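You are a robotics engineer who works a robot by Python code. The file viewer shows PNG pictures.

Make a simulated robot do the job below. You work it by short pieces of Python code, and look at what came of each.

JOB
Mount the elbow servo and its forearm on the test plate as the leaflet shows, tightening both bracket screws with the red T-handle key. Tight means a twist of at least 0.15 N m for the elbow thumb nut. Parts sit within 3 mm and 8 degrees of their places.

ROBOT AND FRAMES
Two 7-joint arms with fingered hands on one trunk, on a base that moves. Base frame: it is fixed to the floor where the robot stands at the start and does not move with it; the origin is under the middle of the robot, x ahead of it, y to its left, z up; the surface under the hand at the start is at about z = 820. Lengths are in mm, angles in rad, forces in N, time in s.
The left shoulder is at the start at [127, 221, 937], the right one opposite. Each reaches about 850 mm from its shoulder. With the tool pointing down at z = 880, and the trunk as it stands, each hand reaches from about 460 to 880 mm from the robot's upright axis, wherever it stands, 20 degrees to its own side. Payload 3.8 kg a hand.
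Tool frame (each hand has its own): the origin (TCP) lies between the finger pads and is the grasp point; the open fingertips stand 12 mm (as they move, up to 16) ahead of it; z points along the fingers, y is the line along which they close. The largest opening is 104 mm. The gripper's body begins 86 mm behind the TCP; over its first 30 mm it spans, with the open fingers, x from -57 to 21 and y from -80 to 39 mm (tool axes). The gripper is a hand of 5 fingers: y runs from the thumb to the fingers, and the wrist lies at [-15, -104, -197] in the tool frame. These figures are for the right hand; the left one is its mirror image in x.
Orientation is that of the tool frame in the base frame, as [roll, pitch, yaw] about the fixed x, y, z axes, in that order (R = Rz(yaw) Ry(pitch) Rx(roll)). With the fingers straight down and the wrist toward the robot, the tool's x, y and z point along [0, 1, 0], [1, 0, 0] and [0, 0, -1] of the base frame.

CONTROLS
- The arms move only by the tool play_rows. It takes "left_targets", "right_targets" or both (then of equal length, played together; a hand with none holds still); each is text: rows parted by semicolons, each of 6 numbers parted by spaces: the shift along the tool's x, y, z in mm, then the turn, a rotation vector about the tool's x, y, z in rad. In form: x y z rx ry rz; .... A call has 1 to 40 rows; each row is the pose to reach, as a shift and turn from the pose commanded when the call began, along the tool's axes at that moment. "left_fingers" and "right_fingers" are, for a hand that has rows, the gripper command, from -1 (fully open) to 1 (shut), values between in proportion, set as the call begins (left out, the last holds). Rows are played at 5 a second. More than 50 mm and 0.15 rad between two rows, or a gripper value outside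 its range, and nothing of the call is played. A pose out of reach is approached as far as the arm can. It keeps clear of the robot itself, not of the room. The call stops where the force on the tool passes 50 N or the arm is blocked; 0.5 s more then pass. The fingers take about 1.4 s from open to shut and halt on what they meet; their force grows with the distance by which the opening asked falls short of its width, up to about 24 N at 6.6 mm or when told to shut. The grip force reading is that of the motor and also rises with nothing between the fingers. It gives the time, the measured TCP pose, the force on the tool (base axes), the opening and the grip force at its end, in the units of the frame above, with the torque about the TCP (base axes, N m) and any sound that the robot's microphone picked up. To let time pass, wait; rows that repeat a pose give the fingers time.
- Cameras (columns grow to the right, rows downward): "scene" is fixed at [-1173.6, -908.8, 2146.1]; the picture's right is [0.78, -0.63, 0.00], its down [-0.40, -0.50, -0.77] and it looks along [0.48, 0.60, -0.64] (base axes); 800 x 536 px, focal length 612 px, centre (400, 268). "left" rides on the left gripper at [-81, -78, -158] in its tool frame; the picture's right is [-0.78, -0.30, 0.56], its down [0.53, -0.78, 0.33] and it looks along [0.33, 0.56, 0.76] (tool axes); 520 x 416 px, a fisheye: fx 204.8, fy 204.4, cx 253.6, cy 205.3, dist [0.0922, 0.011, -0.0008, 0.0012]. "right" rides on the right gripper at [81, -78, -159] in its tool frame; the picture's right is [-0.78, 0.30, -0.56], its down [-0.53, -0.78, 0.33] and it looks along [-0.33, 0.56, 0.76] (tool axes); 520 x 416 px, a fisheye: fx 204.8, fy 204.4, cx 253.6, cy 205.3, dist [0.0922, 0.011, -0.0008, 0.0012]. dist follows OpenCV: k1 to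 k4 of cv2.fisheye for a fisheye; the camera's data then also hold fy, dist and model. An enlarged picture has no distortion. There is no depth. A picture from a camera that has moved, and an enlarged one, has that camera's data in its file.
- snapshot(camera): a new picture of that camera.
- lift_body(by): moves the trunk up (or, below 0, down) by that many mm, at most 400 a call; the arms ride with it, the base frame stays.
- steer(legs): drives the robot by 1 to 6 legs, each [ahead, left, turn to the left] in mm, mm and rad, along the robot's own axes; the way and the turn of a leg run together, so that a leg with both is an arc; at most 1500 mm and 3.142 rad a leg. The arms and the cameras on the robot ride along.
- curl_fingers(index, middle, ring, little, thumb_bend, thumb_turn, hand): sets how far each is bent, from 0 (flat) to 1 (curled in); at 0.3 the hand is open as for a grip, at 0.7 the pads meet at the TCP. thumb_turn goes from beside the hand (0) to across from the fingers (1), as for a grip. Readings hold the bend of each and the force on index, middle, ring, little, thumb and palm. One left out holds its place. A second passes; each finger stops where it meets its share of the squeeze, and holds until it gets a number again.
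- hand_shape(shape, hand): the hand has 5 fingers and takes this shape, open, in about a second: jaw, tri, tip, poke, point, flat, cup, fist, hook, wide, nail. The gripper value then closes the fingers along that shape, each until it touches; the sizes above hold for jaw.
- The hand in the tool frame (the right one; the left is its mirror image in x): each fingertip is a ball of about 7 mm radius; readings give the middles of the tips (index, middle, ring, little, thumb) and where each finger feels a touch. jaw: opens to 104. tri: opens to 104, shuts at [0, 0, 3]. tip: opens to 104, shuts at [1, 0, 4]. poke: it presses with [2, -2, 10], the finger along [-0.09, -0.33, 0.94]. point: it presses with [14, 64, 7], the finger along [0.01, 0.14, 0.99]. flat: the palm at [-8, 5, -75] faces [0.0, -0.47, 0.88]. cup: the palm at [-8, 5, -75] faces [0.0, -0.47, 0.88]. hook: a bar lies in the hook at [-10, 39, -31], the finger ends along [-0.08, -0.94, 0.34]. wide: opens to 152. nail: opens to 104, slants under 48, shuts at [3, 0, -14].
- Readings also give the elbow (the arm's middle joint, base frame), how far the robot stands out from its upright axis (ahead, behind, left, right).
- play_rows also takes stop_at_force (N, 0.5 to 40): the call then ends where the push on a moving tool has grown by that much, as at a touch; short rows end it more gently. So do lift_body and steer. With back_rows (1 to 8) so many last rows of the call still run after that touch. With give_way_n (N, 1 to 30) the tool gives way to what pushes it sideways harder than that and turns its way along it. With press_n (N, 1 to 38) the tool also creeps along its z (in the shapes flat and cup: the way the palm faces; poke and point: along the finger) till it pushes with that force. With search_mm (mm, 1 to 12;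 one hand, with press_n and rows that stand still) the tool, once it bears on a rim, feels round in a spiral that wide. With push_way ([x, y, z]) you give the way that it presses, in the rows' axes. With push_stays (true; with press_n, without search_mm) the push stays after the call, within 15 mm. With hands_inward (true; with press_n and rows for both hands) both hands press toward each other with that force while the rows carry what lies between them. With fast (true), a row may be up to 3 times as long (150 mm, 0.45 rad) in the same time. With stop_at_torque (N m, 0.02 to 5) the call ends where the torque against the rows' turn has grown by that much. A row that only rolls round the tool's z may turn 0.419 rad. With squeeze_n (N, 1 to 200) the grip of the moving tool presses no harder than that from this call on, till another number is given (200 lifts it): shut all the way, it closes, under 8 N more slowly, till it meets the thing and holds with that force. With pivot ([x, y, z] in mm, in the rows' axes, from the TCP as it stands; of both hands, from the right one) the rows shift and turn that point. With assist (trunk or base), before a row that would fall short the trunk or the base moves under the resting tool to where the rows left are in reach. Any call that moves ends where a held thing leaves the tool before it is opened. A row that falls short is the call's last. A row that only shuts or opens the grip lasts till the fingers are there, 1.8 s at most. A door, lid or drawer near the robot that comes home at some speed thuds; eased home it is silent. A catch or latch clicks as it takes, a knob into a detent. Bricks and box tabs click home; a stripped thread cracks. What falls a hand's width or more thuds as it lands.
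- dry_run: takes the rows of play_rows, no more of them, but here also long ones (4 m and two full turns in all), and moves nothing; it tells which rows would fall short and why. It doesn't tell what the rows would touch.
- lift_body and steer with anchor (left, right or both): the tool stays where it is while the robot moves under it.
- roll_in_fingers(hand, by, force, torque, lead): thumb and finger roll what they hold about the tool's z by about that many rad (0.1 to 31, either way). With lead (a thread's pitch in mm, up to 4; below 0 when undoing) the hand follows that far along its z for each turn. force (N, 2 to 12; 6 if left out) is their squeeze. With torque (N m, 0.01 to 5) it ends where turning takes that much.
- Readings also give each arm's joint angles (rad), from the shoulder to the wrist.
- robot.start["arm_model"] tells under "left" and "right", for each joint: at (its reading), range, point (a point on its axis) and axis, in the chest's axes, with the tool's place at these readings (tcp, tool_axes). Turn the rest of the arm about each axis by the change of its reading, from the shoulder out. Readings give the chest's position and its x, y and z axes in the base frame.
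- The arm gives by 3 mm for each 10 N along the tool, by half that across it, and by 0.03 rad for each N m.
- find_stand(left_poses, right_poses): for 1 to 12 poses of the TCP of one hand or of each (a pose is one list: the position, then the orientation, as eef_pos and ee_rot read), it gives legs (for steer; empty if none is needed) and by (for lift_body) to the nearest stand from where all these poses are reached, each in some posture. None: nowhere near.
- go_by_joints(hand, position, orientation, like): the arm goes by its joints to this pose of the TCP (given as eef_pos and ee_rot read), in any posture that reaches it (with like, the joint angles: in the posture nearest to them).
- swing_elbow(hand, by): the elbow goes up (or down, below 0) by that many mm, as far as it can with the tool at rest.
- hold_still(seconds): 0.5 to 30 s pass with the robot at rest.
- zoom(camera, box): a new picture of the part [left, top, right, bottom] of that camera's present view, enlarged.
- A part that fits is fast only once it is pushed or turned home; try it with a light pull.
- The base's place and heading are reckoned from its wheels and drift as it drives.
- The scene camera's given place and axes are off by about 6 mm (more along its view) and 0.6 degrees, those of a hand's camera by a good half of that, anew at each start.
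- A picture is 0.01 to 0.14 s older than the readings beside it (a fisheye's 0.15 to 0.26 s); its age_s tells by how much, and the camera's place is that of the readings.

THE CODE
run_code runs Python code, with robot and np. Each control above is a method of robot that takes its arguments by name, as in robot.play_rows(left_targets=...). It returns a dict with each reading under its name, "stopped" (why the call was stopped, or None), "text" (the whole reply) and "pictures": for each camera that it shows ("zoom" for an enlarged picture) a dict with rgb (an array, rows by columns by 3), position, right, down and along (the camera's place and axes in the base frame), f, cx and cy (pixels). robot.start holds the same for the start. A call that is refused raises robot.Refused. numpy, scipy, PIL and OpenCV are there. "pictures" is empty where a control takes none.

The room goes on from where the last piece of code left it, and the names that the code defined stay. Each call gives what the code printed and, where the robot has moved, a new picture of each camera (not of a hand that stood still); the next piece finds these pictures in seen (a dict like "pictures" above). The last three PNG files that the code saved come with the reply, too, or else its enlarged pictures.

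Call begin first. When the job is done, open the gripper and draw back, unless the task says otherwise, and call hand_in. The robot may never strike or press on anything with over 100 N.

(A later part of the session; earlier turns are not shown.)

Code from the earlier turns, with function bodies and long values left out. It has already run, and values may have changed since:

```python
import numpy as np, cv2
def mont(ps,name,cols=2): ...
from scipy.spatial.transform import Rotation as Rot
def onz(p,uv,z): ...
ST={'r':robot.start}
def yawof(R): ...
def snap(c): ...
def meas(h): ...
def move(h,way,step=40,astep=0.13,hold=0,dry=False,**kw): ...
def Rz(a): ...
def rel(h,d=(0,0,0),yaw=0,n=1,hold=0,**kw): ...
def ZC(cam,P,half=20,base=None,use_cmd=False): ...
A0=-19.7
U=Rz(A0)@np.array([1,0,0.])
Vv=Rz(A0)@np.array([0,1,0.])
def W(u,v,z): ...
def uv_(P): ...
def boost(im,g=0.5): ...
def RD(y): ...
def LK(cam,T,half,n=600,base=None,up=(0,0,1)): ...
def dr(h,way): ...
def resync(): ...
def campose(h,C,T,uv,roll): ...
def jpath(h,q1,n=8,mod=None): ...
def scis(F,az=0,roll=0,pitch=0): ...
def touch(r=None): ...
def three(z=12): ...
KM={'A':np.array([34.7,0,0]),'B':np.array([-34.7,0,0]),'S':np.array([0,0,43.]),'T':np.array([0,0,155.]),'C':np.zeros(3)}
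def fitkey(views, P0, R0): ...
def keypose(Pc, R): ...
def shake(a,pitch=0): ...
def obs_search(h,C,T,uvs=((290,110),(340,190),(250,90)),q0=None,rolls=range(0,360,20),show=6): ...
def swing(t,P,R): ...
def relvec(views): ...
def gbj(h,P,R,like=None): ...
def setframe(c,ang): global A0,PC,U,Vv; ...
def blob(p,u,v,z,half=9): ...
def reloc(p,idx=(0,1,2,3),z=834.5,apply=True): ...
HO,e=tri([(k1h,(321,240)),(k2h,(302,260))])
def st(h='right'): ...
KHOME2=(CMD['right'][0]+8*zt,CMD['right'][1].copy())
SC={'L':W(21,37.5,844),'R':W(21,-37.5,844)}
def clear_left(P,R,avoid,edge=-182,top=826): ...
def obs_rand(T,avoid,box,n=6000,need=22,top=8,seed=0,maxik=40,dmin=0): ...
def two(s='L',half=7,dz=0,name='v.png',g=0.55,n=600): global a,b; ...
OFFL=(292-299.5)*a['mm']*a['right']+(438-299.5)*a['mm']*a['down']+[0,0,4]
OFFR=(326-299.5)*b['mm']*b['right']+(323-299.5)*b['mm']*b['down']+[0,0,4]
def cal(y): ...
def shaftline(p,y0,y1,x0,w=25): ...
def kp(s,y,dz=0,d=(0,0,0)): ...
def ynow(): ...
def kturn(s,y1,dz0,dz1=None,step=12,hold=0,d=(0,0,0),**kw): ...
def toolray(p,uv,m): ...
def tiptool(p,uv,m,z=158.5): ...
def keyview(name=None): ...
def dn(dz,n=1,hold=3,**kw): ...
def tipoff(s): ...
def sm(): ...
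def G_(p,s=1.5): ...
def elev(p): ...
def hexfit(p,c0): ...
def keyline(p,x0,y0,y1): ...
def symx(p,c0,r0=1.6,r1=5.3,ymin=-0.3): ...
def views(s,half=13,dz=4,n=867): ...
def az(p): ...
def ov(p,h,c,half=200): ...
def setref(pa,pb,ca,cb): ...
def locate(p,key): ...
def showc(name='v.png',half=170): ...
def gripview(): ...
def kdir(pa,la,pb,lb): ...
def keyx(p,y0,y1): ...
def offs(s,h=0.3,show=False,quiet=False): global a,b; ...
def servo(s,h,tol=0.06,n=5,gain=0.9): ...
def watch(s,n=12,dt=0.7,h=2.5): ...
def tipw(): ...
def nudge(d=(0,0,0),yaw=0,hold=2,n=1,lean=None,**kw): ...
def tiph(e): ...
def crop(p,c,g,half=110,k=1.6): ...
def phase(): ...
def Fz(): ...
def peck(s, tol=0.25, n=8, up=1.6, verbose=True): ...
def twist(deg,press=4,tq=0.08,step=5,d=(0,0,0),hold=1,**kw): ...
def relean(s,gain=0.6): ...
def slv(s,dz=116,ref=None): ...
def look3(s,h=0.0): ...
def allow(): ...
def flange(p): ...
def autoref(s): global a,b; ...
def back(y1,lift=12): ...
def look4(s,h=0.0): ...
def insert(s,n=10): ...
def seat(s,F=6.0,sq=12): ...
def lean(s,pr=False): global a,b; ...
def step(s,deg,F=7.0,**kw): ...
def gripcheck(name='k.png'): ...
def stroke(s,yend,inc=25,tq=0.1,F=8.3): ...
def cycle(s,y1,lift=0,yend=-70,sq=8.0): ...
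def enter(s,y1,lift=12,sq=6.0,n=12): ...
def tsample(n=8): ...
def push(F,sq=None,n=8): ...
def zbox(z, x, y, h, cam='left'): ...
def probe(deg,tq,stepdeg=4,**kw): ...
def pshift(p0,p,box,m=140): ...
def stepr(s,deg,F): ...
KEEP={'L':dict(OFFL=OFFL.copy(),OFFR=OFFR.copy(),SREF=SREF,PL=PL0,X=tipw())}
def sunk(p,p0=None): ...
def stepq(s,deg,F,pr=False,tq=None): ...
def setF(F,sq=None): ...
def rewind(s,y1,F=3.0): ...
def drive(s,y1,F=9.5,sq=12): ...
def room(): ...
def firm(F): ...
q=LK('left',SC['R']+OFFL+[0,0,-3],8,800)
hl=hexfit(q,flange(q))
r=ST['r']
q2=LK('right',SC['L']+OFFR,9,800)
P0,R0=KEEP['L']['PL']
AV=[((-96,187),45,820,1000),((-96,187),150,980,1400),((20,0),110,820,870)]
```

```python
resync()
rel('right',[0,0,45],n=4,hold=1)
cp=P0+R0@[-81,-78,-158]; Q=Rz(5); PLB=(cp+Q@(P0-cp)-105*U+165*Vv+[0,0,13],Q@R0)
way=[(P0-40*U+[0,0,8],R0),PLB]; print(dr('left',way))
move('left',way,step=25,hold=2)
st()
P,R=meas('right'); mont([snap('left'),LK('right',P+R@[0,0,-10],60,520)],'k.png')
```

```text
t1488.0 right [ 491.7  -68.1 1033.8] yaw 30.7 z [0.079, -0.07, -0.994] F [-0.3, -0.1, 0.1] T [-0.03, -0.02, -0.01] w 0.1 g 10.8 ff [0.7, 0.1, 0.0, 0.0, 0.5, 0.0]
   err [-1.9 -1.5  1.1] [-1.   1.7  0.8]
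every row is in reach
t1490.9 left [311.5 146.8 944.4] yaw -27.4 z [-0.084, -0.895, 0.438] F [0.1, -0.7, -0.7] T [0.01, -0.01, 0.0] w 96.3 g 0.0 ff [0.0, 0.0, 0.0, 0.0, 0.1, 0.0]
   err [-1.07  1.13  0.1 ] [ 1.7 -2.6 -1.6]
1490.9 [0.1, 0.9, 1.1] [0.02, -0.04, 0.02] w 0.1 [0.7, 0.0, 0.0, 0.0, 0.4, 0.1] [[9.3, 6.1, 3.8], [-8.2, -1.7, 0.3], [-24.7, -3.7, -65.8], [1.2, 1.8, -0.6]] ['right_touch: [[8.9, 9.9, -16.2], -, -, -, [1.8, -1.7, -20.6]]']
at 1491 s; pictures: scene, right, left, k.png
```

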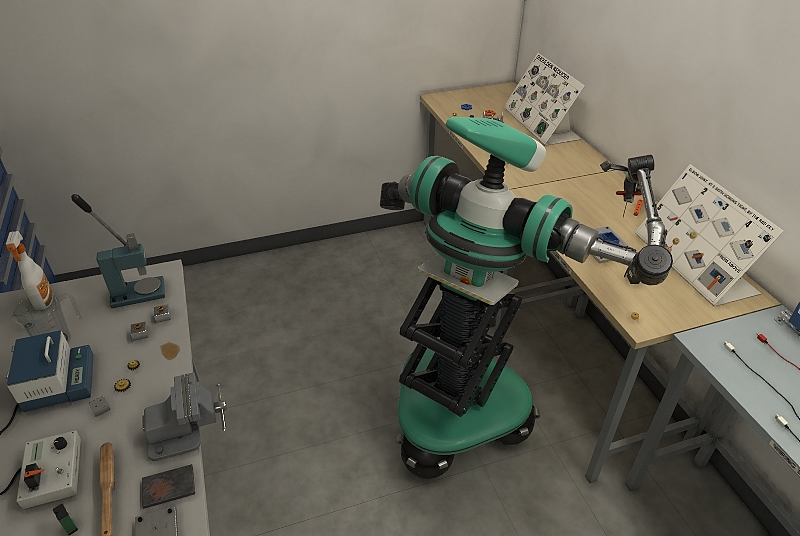

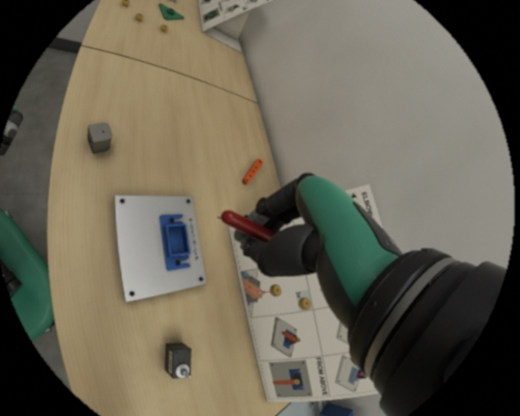

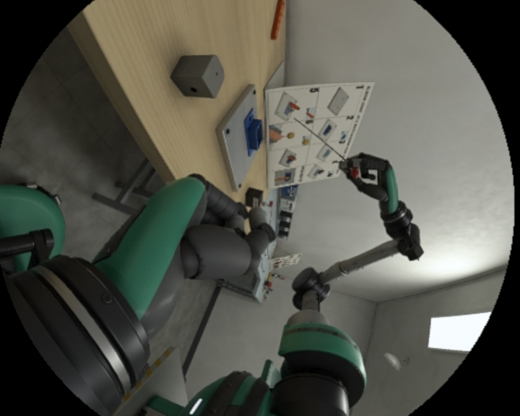

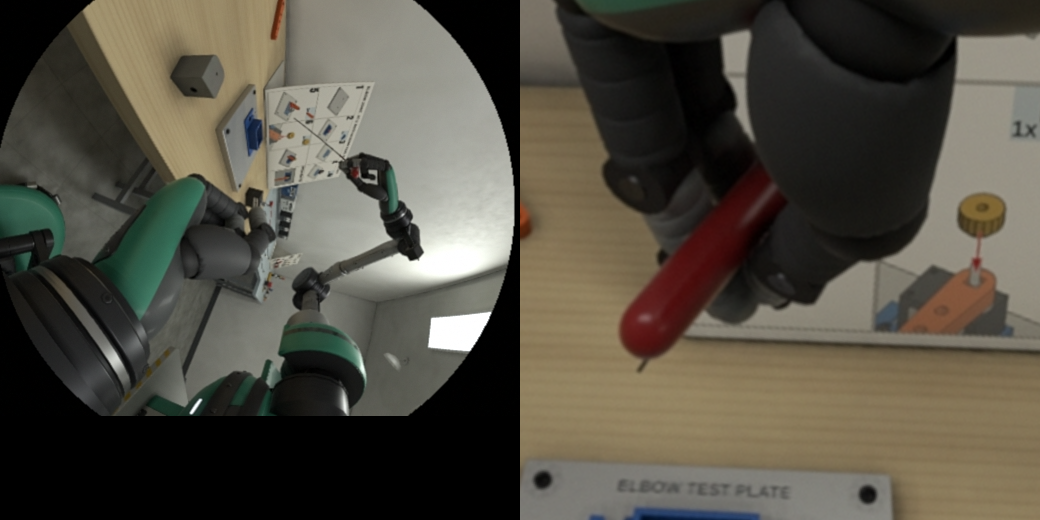

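```python
P,R=meas('right')
kl=LK('left',P+[0,0,-35]+25*Vv,85,850); kr=LK('right',P+R@[15,15,10],50,850); ks=ZC('scene',P+[0,0,-35],24)
mont([boost(kl['rgb'],0.7),boost(kr['rgb'],0.7)],'v.png'); mont([ks],'k.png',1); print(ks['rgb'].shape)
```

```text
(536, 800, 3)
at 1491 s; pictures: v.png, k.png
```

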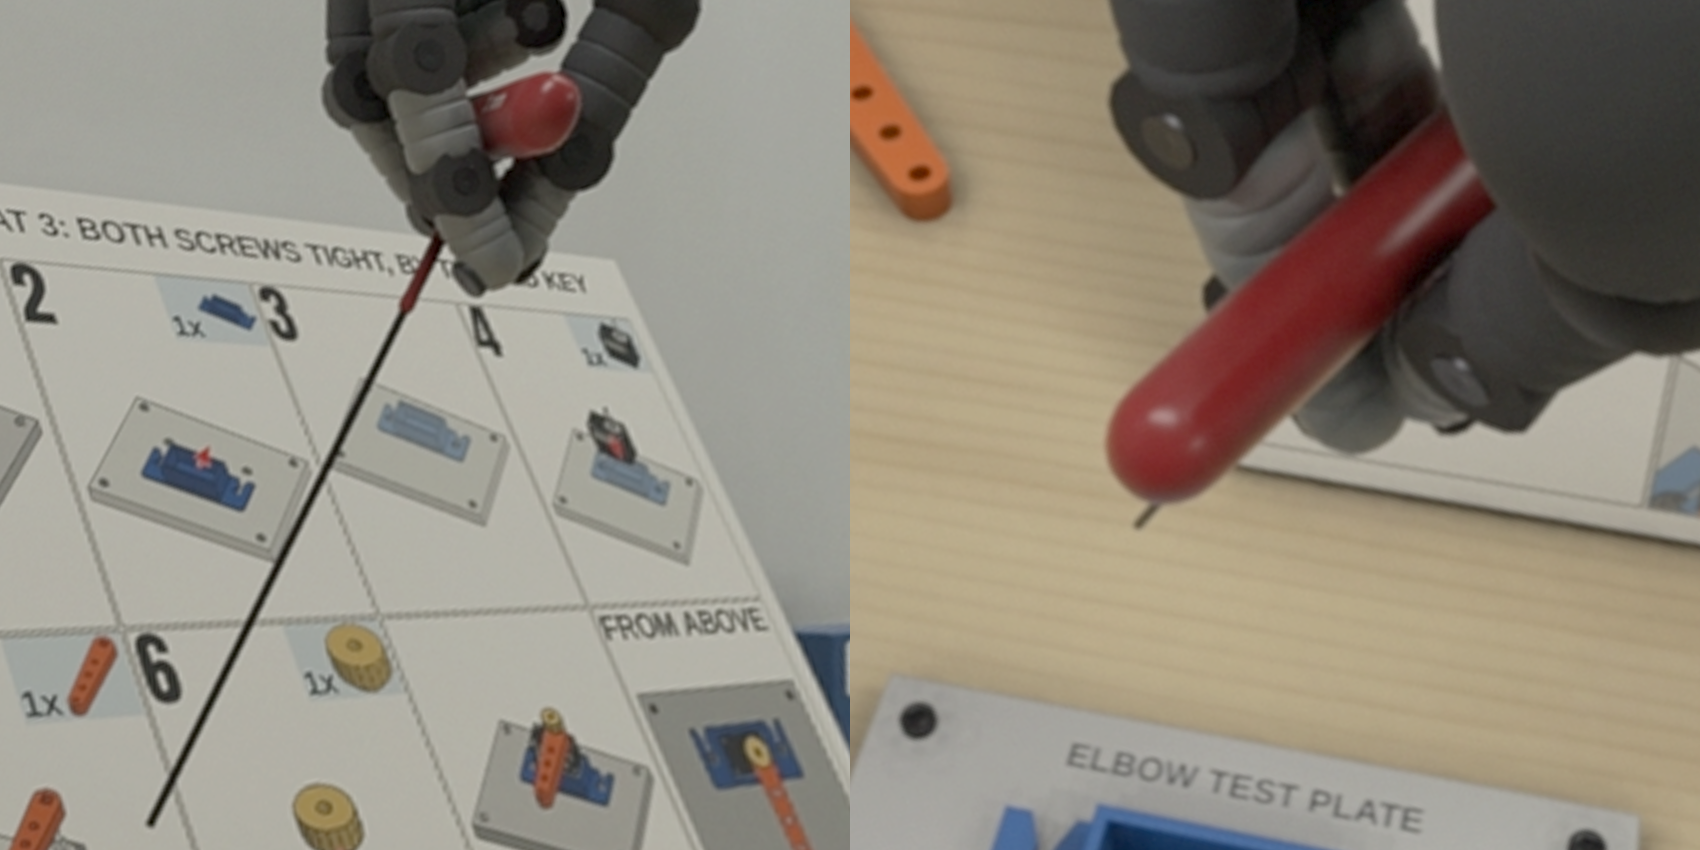

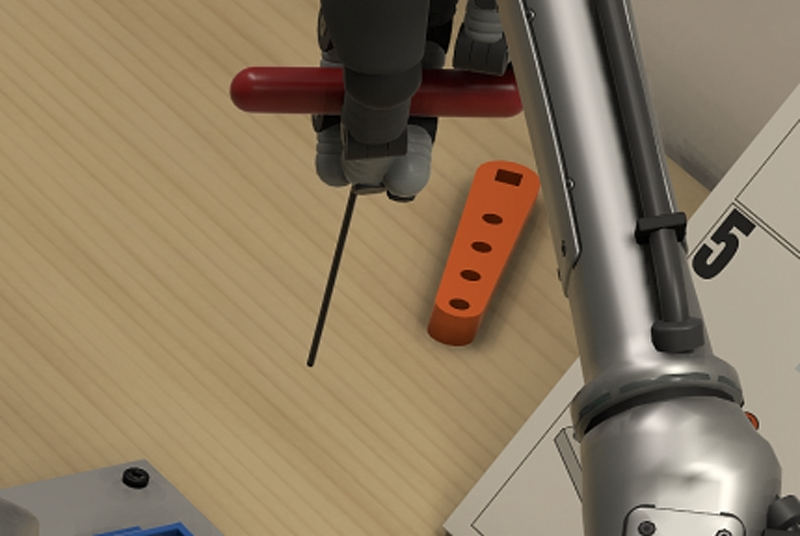

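```python
Rk0=R@Rot.from_rotvec([-0.42,0,0]).as_matrix()
Pk,Rk=fitkey([(kl,{'T':(150,825),'S':(404,310),'A':(543,112)},3),(kr,{'T':(287,527),'A':(318,443)},1),(ks,{'T':(310,365),'A':(255,89),'B':(503,93)},6)],P+R@[0,0,-32],Rk0)
kt=R.T@(Pk-P); KR=R.T@Rk; print(kt,Rot.from_matrix(KR).as_rotvec(degrees=True),Rk[:,2],Pk+Rk@KM['T'])
def keyat(tip,yaw):
    Rk=RD(yaw); Rt=Rk@KR.T; return (np.asarray(tip)-Rk@KM['T']-Rt@kt,Rt)
print('key yaw now',yawof(Rk)-A0,'HO',uv_(HO))
tip0=Pk+Rk@KM['T']; y0=yawof(Rk)-A0
for y in (50,76,100,120,142):
    w=[keyat(tip0,y0),keyat(W(-96,187,900),y),keyat(W(-96,187,828),y)]; print(y,uv_(w[1][0]),dr('right',w))
```

```text
fit rms 0.55 [ 4.6 -9.   1.1 -0.8  1.2 -0.3 12.  -8.6  5.3]
[  3.87   6.51 -27.09] [-23.96   0.77  -8.1 ] [ 0.4   0.18 -0.9 ] [554.96 -32.13 921.11]
key yaw now 64.16813755870766 HO [-96.41 187.02 863.05]
50 [-105.27  172.08 1033.04] every row is in reach
76 [ -97.8   169.53 1033.04] every row is in reach
100 [ -90.53  170.31 1033.04] every row is in reach
120 [ -85.16  173.18 1033.04] every row is in reach
142 [ -80.77  178.25 1033.04] every row is in reach
at 1491 s; pictures: scene
```

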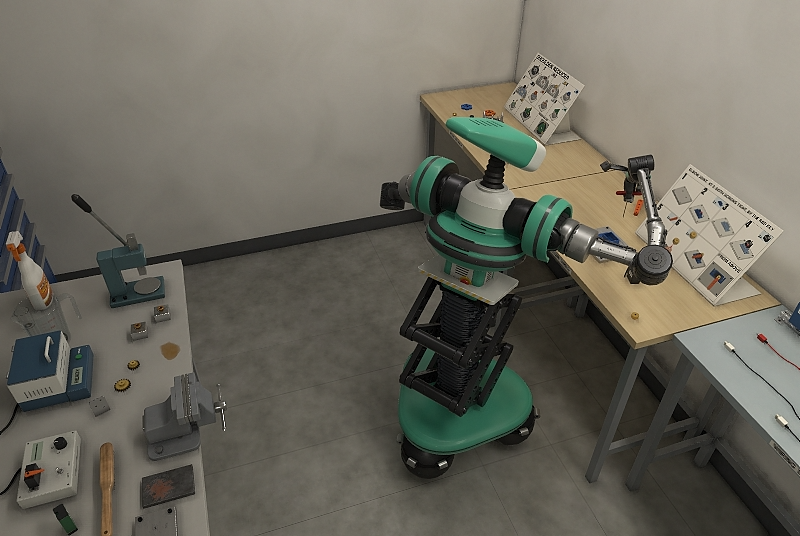

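```python
move('right',[keyat(tip0,y0)],step=15,astep=0.05,hold=1); st()
move('right',[keyat(W(-96,187,905),76)],step=14,astep=0.05,hold=4); st()
T=W(-96,187,880)
kl=LK('left',T,55,800); kr=LK('right',T,45,800)
mont([boost(kl['rgb'],0.7),boost(kr['rgb'],0.7)],'v.png')
```

```text
t1493.5 right [ 543.4  -47.9 1054. ] yaw 32.9 z [-0.308, -0.255, -0.916] F [0.2, 0.3, 0.2] T [0.05, 0.01, 0.0] w 0.1 g 10.5 ff [1.0, 0.0, 0.1, 0.1, 0.9, 0.1]
   err [-0.26 -2.33 -0.15] [ 2.8 -5.8 -3. ]
1493.5 [0.2, 0.3, 0.2] [0.05, 0.01, 0.0] w 0.1 [1.0, 0.0, 0.1, 0.1, 0.9, 0.1] [[9.3, 6.1, 3.8], [-10.7, -1.5, 1.9], [-24.7, -3.7, -65.8], [1.3, 0.8, -0.2]] ['right_touch: [[9.4, 10.6, -17.6], -, -, -, [2.4, -2.4, -20.8]]'] 
t1497.7 right [ 458.   164.9 1036.9] yaw 44.5 z [-0.257, -0.321, -0.912] F [0.0, -0.4, 0.1] T [0.02, -0.01, 0.0] w 0.1 g 11.0 ff [1.0, 0.1, 0.0, 0.1, 0.8, 0.0]
   err [-1.45 -1.07 -1.14] [-6.1  1.8 -5. ]
1497.7 [0.0, -0.4, 0.1] [0.02, -0.01, 0.0] w 0.1 [1.0, 0.1, 0.0, 0.1, 0.8, 0.0] [[9.3, 6.1, 3.8], [-10.7, -1.5, 1.9], [-24.7, -3.7, -65.8], [1.3, 0.8, -0.2]] ['right_touch: [[9.5, 10.5, -17.6], -, -, -, [3.2, -2.7, -21.4]]']
at 1498 s; pictures: scene, right, v.png
```

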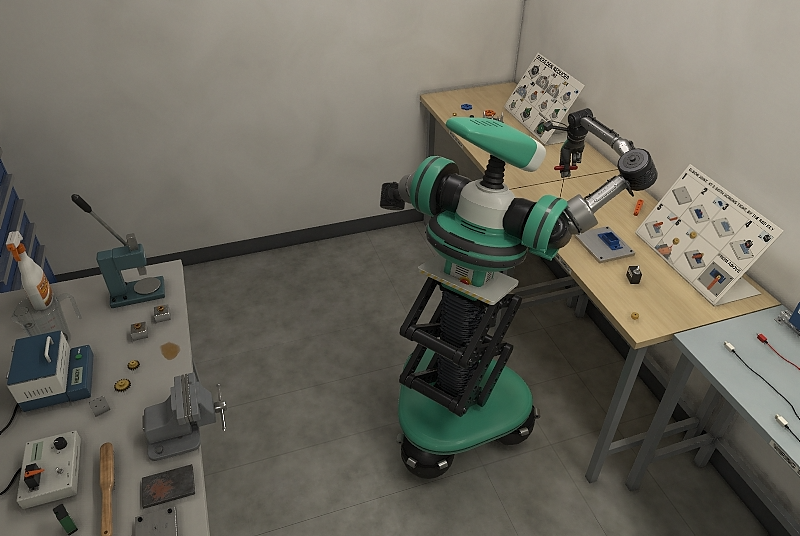

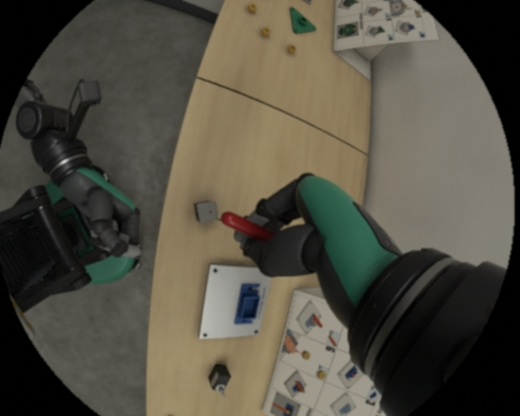

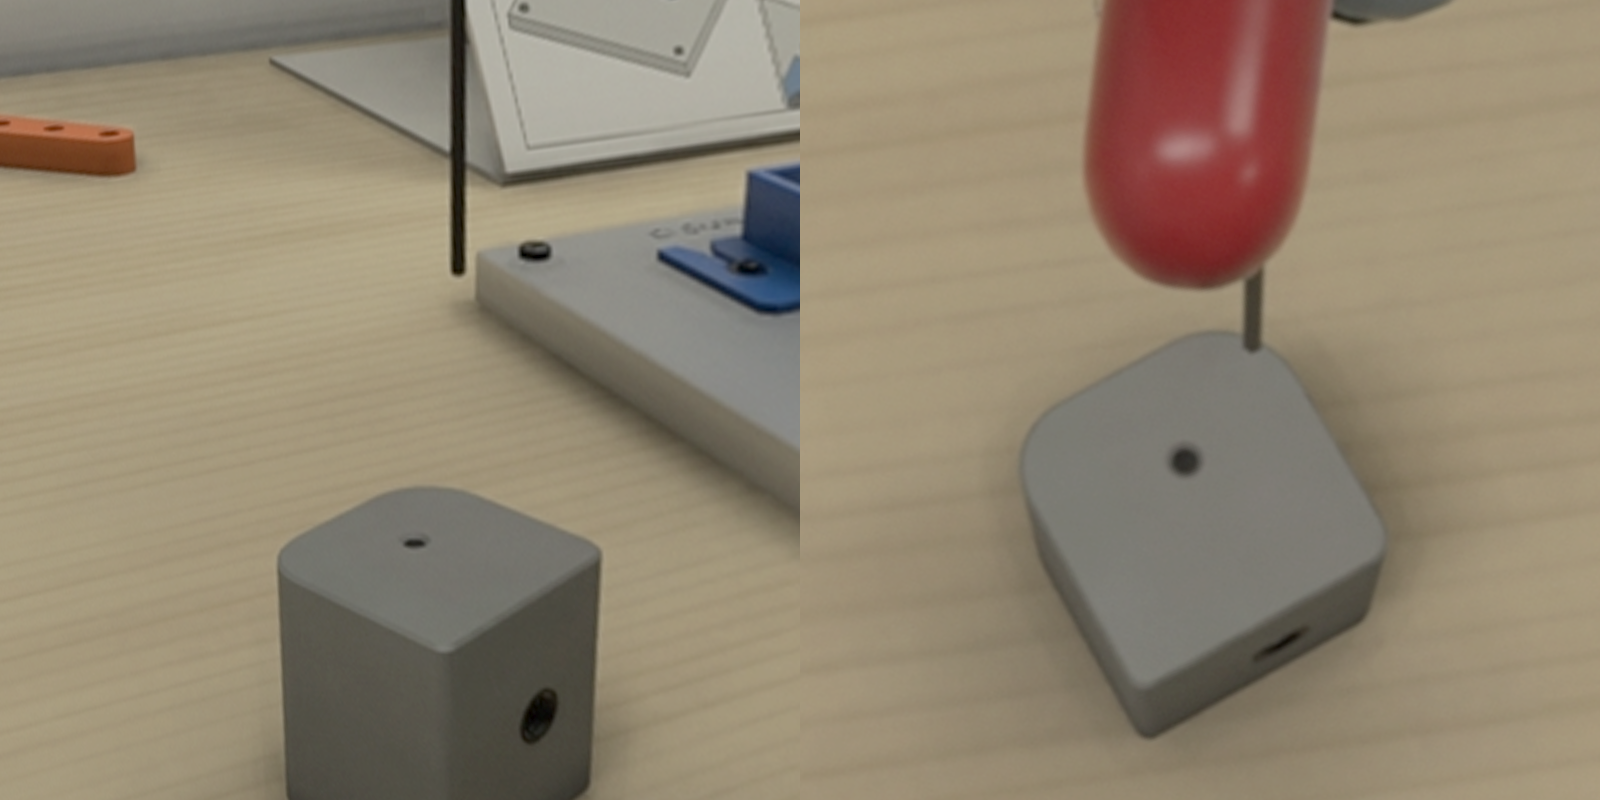

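```python
d,res=relvec([(kl,(458,272),(414,542),T),(kr,(452,346),(384,460),T)]); print(d,res)
rel('right',d+[0,0,5],n=4,hold=4)
def blk(half=14,dz=3):
    global kl,kr
    kl=LK('left',TB[0]+[0,0,dz],half,600); kr=LK('right',TB[1]+[0,0,dz],half,600); mont([boost(kl['rgb'],0.7),boost(kr['rgb'],0.7)],'v.png'); st()
TB=[onz(kl,(414,542),857),onz(kr,(384,460),857)]; print(uv_(TB[0]),uv_(TB[1]))
blk()
```

```text
[  1.29   7.26 -37.71] [-0.15 -0.02  0.14  0.06]
t1499.4 right [ 460.7  173.  1004.7] yaw 44.5 z [-0.257, -0.321, -0.912] F [0.1, 0.3, -0.4] T [-0.02, -0.03, -0.03] w 0.1 g 11.4 ff [1.0, 0.0, 0.0, 0.0, 0.8, 0.0]
   err [ 0.4   0.09 -0.28] [-4.2  1.3 -3.5]
[-95.87 184.62 857.  ] [-97.04 189.02 857.  ]
1499.4 [0.1, 0.3, -0.4] [-0.02, -0.03, -0.03] w 0.1 [1.0, 0.0, 0.0, 0.0, 0.8, 0.0] [[9.3, 6.1, 3.8], [-10.7, -1.5, 1.9], [-24.7, -3.7, -65.8], [1.3, 0.8, -0.2]] ['right_touch: [[9.2, 11.0, -17.8], -, -, -, [3.0, -1.9, -21.9]]']
at 1499 s; pictures: scene, right, v.png
```

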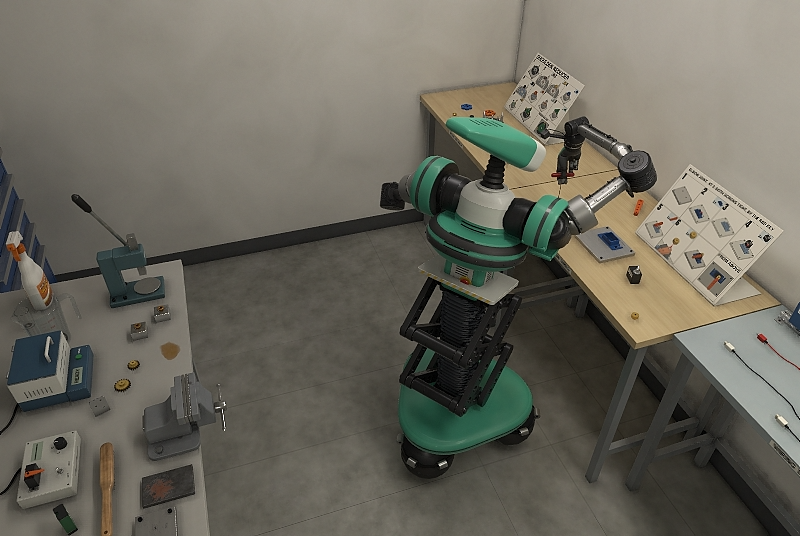

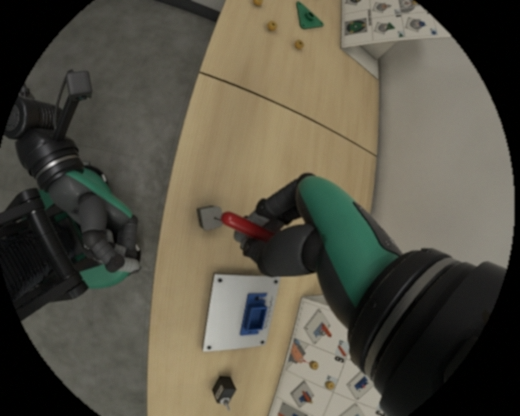

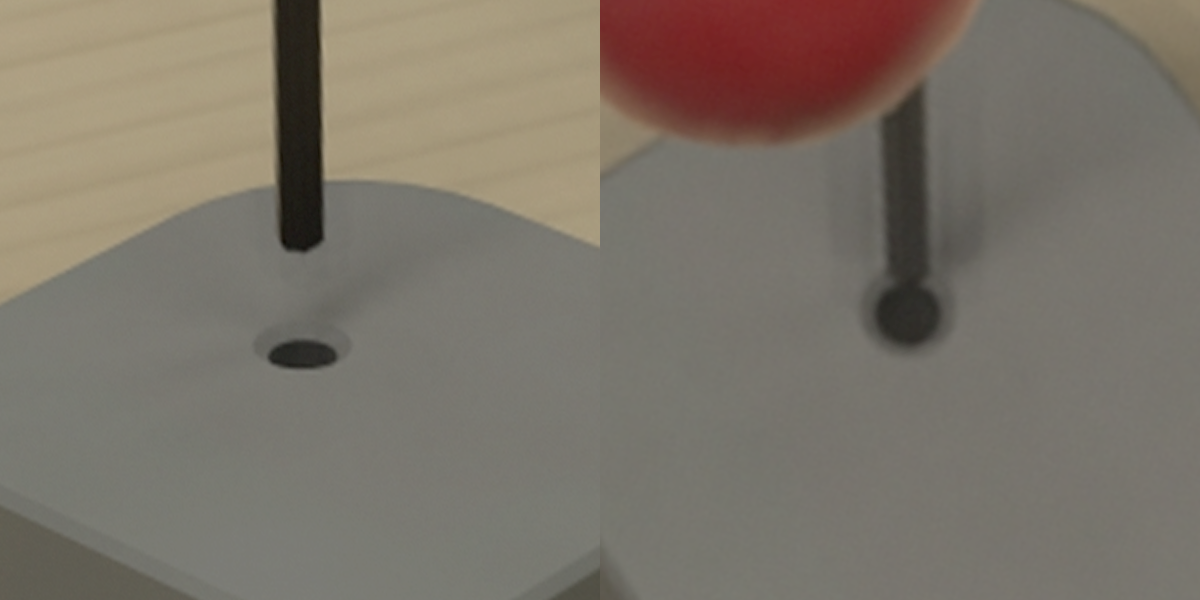

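```python
rel('right',[0,0,-10],n=5,hold=3)
blk(); P,R=meas('right'); mont([LK('left',P+[0,0,-45],120,600)],'k.png',1)
```

```text
STOPPED: stopped in row 7 (right hand): the held thing left the tool; the commanded pose is now the measured one
t1501.2 right [459.5 172.6 995.2] yaw 44.5 z [-0.257, -0.321, -0.912] F [0.3, -0.9, -1.4] T [0.0, -0.04, -0.02] w 0.1 g 15.6 ff [0.8, 1.3, 0.1, 0.0, 0.0, 0.0]
   err [-0.8  -0.31  0.22] [-4.2  1.3 -3.5]
    ['stopped in row 7 (right hand): the held thing left the tool; the commanded pose is now the measured one']
1501.2 [0.3, -0.9, -1.4] [0.0, -0.04, -0.02] w 0.1 [0.8, 1.3, 0.1, 0.0, 0.0, 0.0] [[8.8, 6.0, 5.4], [-9.2, -3.3, 1.6], [-24.7, -3.7, -65.8], [2.2, 2.2, -0.4]] ['right_touch: [[2.8, 10.8, -10.1], [0.1, 11.4, -7.2], -, -, -]']
at 1501 s; pictures: scene, right, v.png, k.png
```

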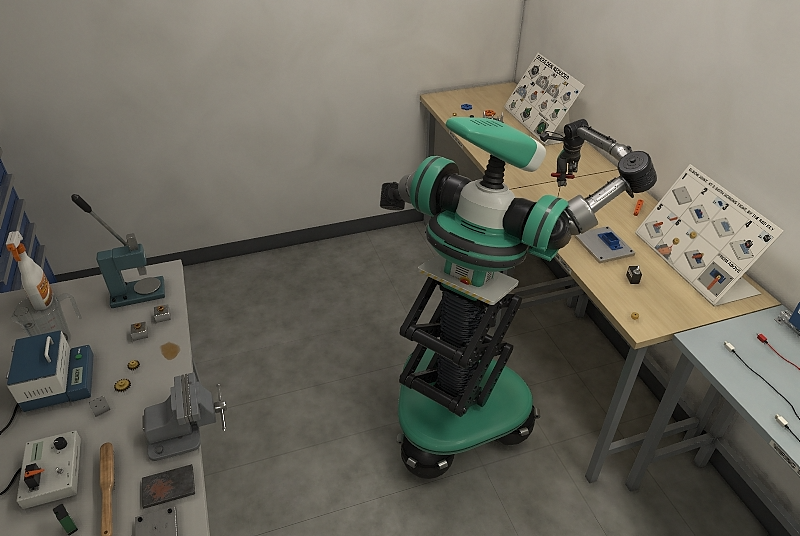

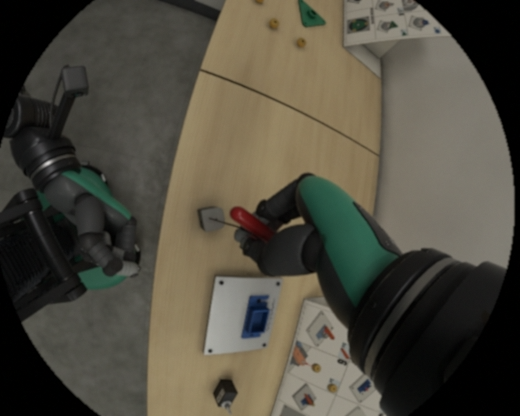

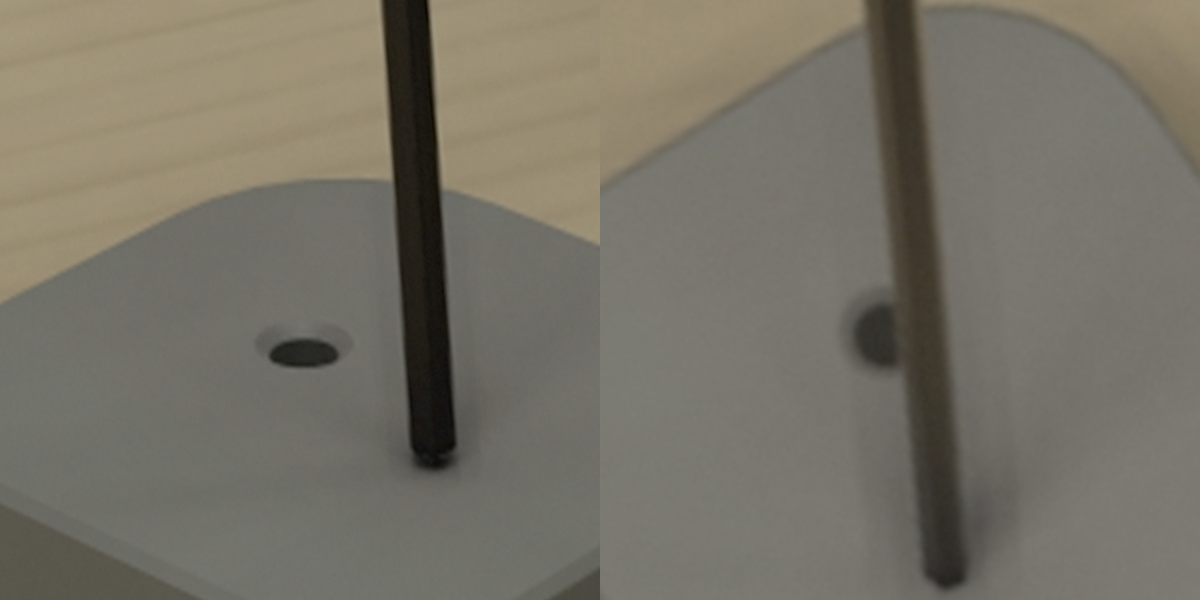

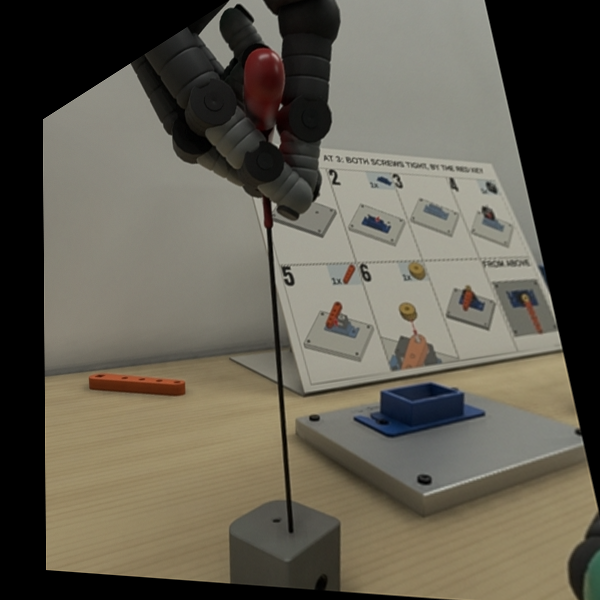

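```python
import inspect
print(TB)
print(ST['r']['text'])
blk(30,0)
```

```text
[array([466.97, 179.2 , 857.  ]), array([467.56, 183.71, 857.  ])]
time_s: 1501.2
left_eef_pos: [311.6, 146.7, 944.5]
left_ee_rot: [-0.945, 0.719, -2.789]
left_force: [0.7, 0.1, -0.1]
left_mean force: [0.07, -0.08, -0.93]
left_wrist_torque: [-0.02, -0.02, 0.02]
left_grip_width: 96.3
left_gripper_force: 0.2
left_shape: fist
left_bend: [1.0, 1.0, 1.0, 1.0, 0.85, 0.84]
left_finger forces: [0.1, 0.0, 0.1, 0.0, 0.0, 0.0]
left_fingertips: [[-6.3, -4.9, -57.4], [10.3, -6.7, -57.2], [25.5, -9.7, -61.8], [36.7, -9.8, -67.5], [-20.0, 18.6, -19.5]]
left_joint angles: [0.607, 0.918, -1.004, 2.328, 2.021, -0.286, 1.21]
left_elbow: [34.4, 610.2, 904.5]
right_eef_pos: [459.5, 172.6, 995.2]
right_ee_rot: [-2.72, 0.045, 2.368]
right_force: [0.3, -0.9, -1.4]
right_mean force: [-0.11, 0.52, -0.59]
right_wrist_torque: [0.0, -0.04, -0.02]
right_grip_width: 0.1
right_gripper_force: 15.6
right_shape: tri
right_bend: [0.68, 0.73, 1.0, 1.0, 0.74, 1.0]
right_finger forces: [0.8, 1.3, 0.1, 0.0, 0.0, 0.0]
right_fingertips: [[8.8, 6.0, 5.4], [-9.2, -3.3, 1.6], [-24.7, -3.7, -65.8], [-37.1, -6.4, -69.8], [2.2, 2.2, -0.4]]
right_touch: [[2.8, 10.8, -10.1], [0.1, 11.4, -7.2], -, -, -]
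right_joint angles: [-0.651, 2.532, 1.143, 1.792, 1.972, -1.292, 0.49]
right_elbow: [332.9, -147.2, 1237.3]
right joints allow a turn about the tool's z of: [0.349, -1.047]
trunk travel left (down, up): [-166.0, 290.0]
robot x, y, heading: [-23.6, 144.4, 0.233]
stands out: [555.0, 389.0, 506.0, 440.0]
chest position: [10.4, 153.1, 1090.0]
chest axes: [[0.9488, 0.228, -0.2185], [-0.2337, 0.9723, 0.0], [0.2124, 0.0511, 0.9758]]
stopped in row 7 (right hand): the held thing left the tool; the commanded pose is now the measured one
1501.2 [0.3, -0.9, -1.4] [0.0, -0.04, -0.02] w 0.1 [0.8, 1.3, 0.1, 0.0, 0.0, 0.0] [[8.8, 6.0, 5.4], [-9.2, -3.3, 1.6], [-24.7, -3.7, -65.8], [2.2, 2.2, -0.4]] ['right_touch: [[2.8, 10.8, -10.1], [0.1, 11.4, -7.2], -, -, -]']
at 1501 s; pictures: v.png
```

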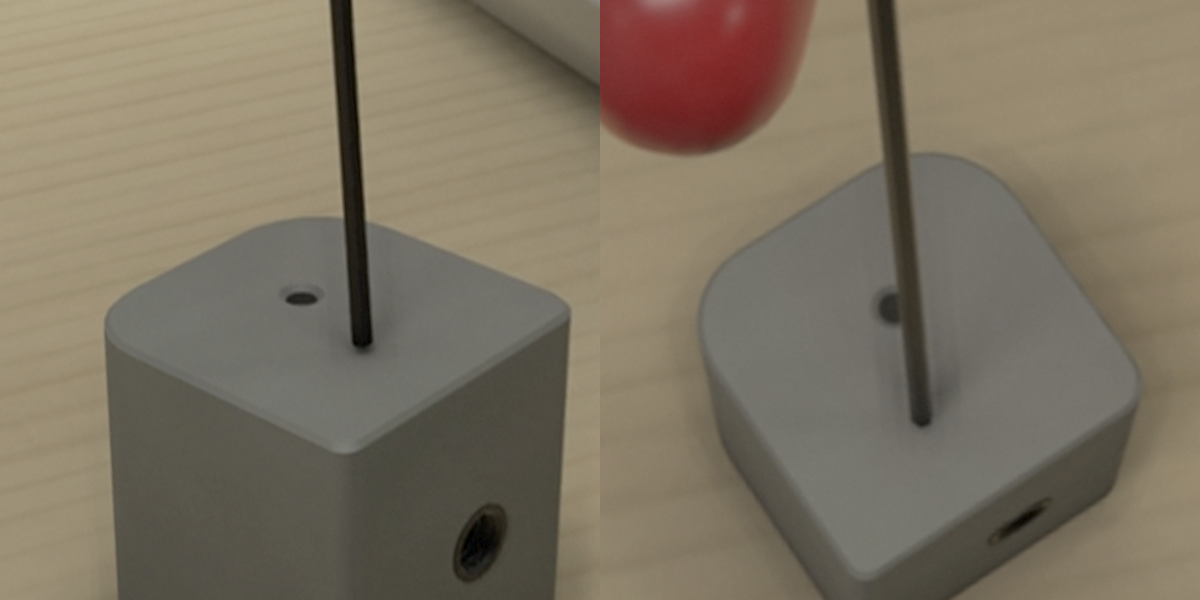

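```python
a=LK('left',meas('right')[0]+[0,0,10],70,600); b=snap('right')
mont([boost(a['rgb'],0.7),boost(b['rgb'],0.7)],'v.png')
```

```text
at 1501 s; pictures: v.png
```

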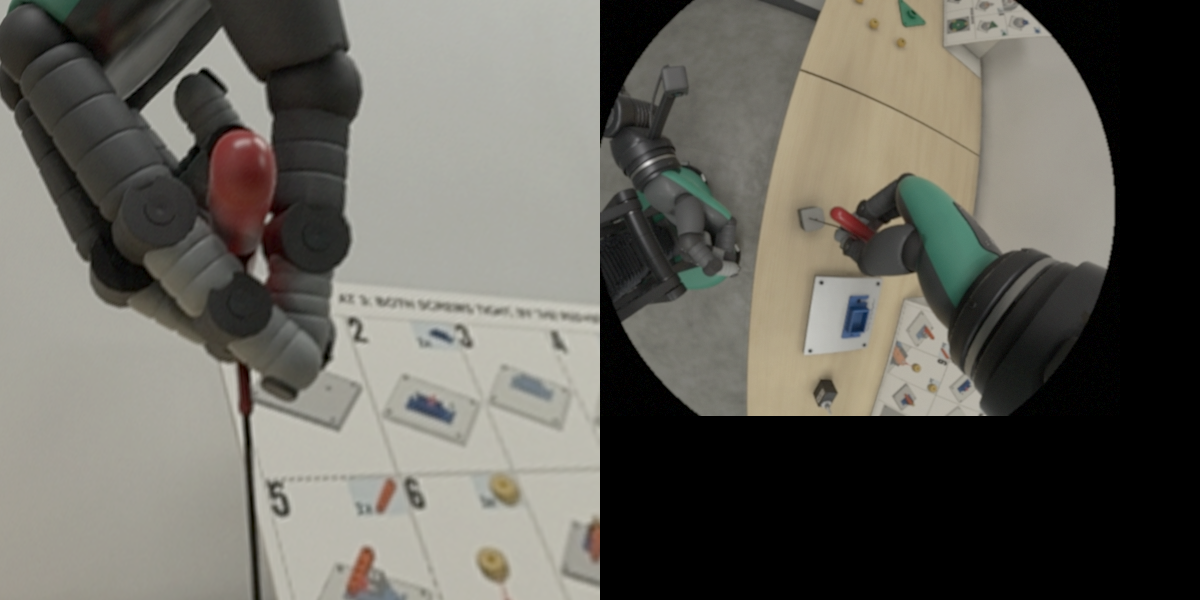

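```python
resync()
rel('right',(0,0,7),n=4,hold=6,quiet=True); blk(20,3); print(ST['r']['stopped'],meas('right')[0])
```

```text
1503.3 [-1.3, -0.1, -0.2] [0.02, 0.0, 0.01] w 0.1 [2.4, 0.1, 0.0, 0.1, 1.4, 0.1] [[8.3, 5.0, 4.7], [-9.1, -8.0, -2.0], [-24.7, -3.7, -65.8], [0.1, 3.9, -0.8]] ['right_touch: [[5.9, 10.1, -18.1], -, -, -, [0.1, -1.0, -25.3]]'] 
None [ 459.5  173.2 1003.5]
at 1503 s; pictures: scene, right, v.png
```

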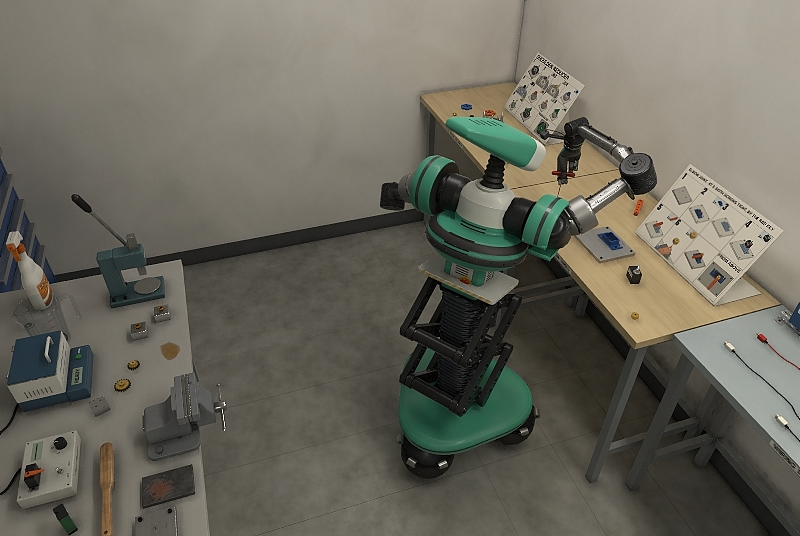

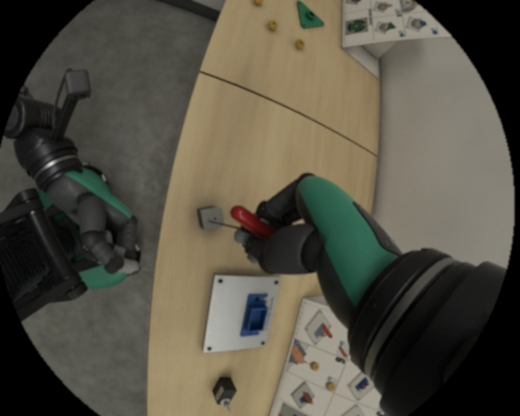

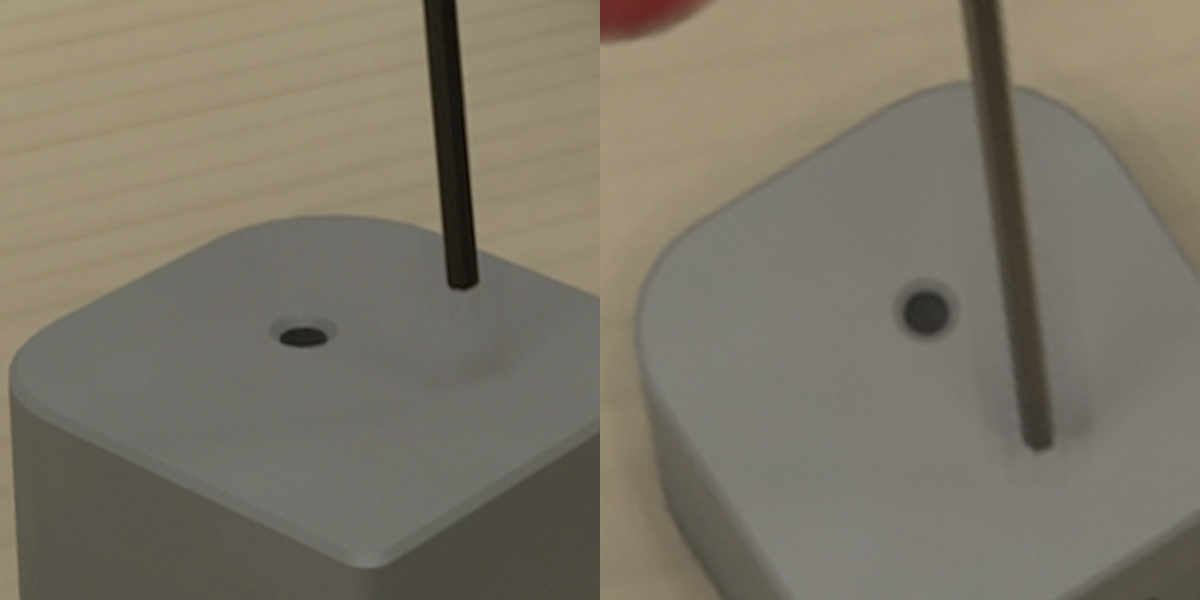

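```python
def tohole(lt,lh,rt,rh):
    v,e=relvec([(kl,lt,lh,TB[0]),(kr,(rt[0]-600,rt[1]),(rh[0]-600,rh[1]),TB[1])]); print('tip->hole',v,e); return v
v=tohole((463,286),(303,331),(1038,446),(927,311))
rel('right',(v[0],v[1],v[2]+3),n=4,hold=5,quiet=True); blk(14,3); print(ST['r']['stopped'],meas('right')[0])
```

```text
tip->hole [13.65 -0.32 -8.43] [ 0.14  0.01 -0.13 -0.05]
1505.2 [0.0, -0.2, 0.1] [-0.03, -0.01, 0.02] w 0.1 [3.5, 0.1, 0.1, 0.1, 4.0, 0.0] [[11.4, 1.6, 3.6], [-10.1, -7.1, -0.5], [-24.7, -3.7, -65.8], [0.9, 6.3, -0.8]] ['right_touch: [[10.8, 9.0, -25.1], -, -, -, [2.3, -1.1, -25.8]]'] 
None [473.3 172.4 997.8]
at 1505 s; pictures: scene, right, v.png
```

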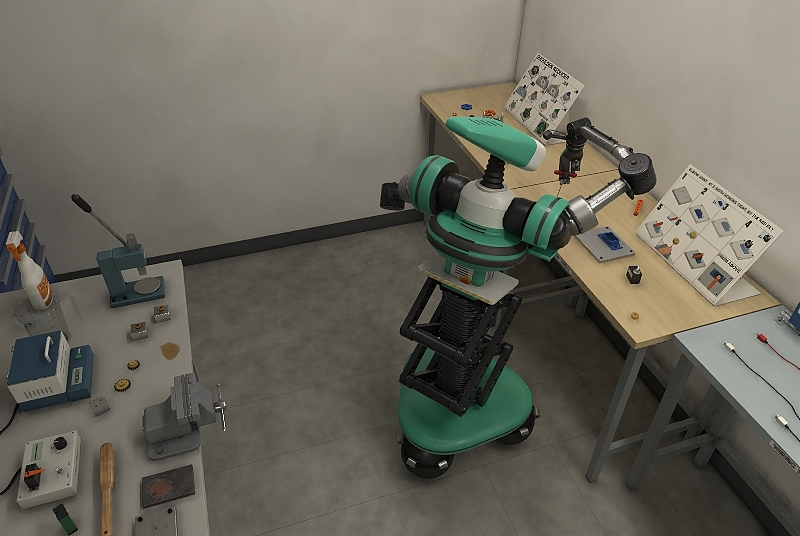

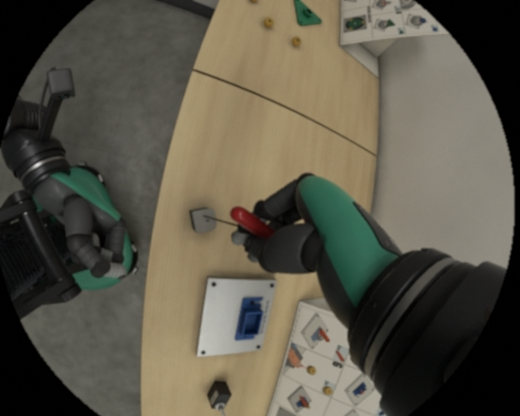

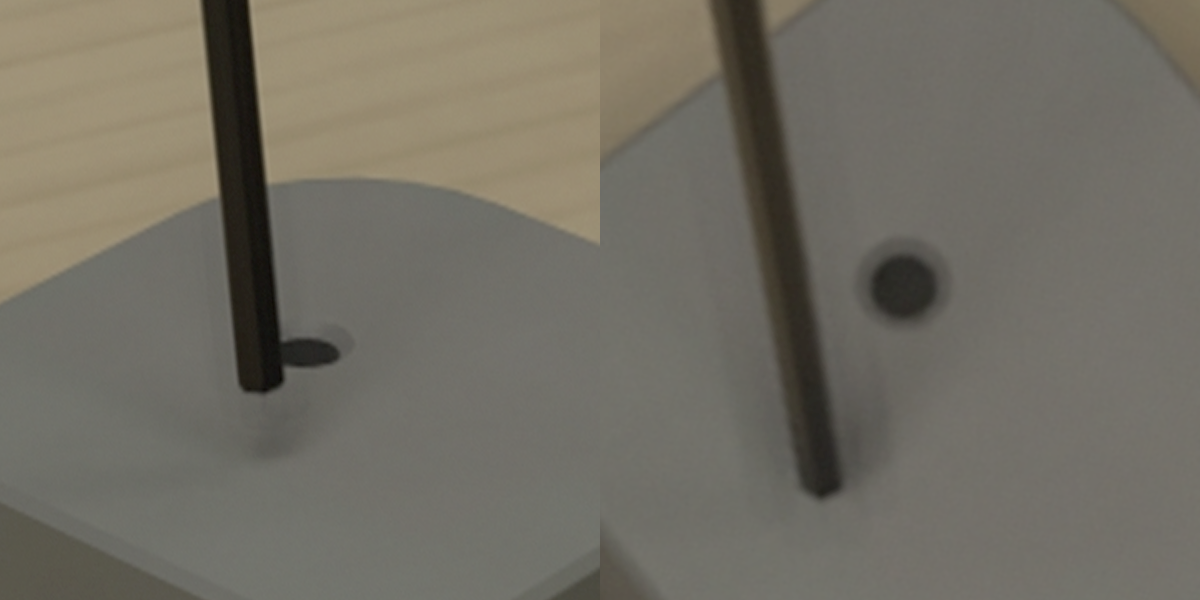

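```python
v=tohole((260,385),(304,343),(821,488),(903,283))
rel('right',(v[0],v[1],v[2]+2.5),n=3,hold=5,quiet=True,squeeze_n=5); blk(14,3); print(ST['r']['stopped'],meas('right')[0])
```

```text
tip->hole [ 5.97 -9.76 -4.11] [-0.02 -0.    0.02  0.  ]
1506.9 [1.0, -0.5, -0.3] [-0.02, -0.03, 0.0] w 0.1 [1.6, 0.0, 0.0, 0.0, 0.9, 0.1] [[9.9, 3.3, 4.7], [-9.4, -7.1, -1.8], [-25.2, -6.8, -62.2], [1.8, 4.7, -0.3]] ['right_touch: [[7.4, 9.3, -18.0], -, -, -, [1.8, -1.1, -26.5]]'] 
None [479.6 163.8 995.7]
at 1507 s; pictures: scene, right, v.png
```

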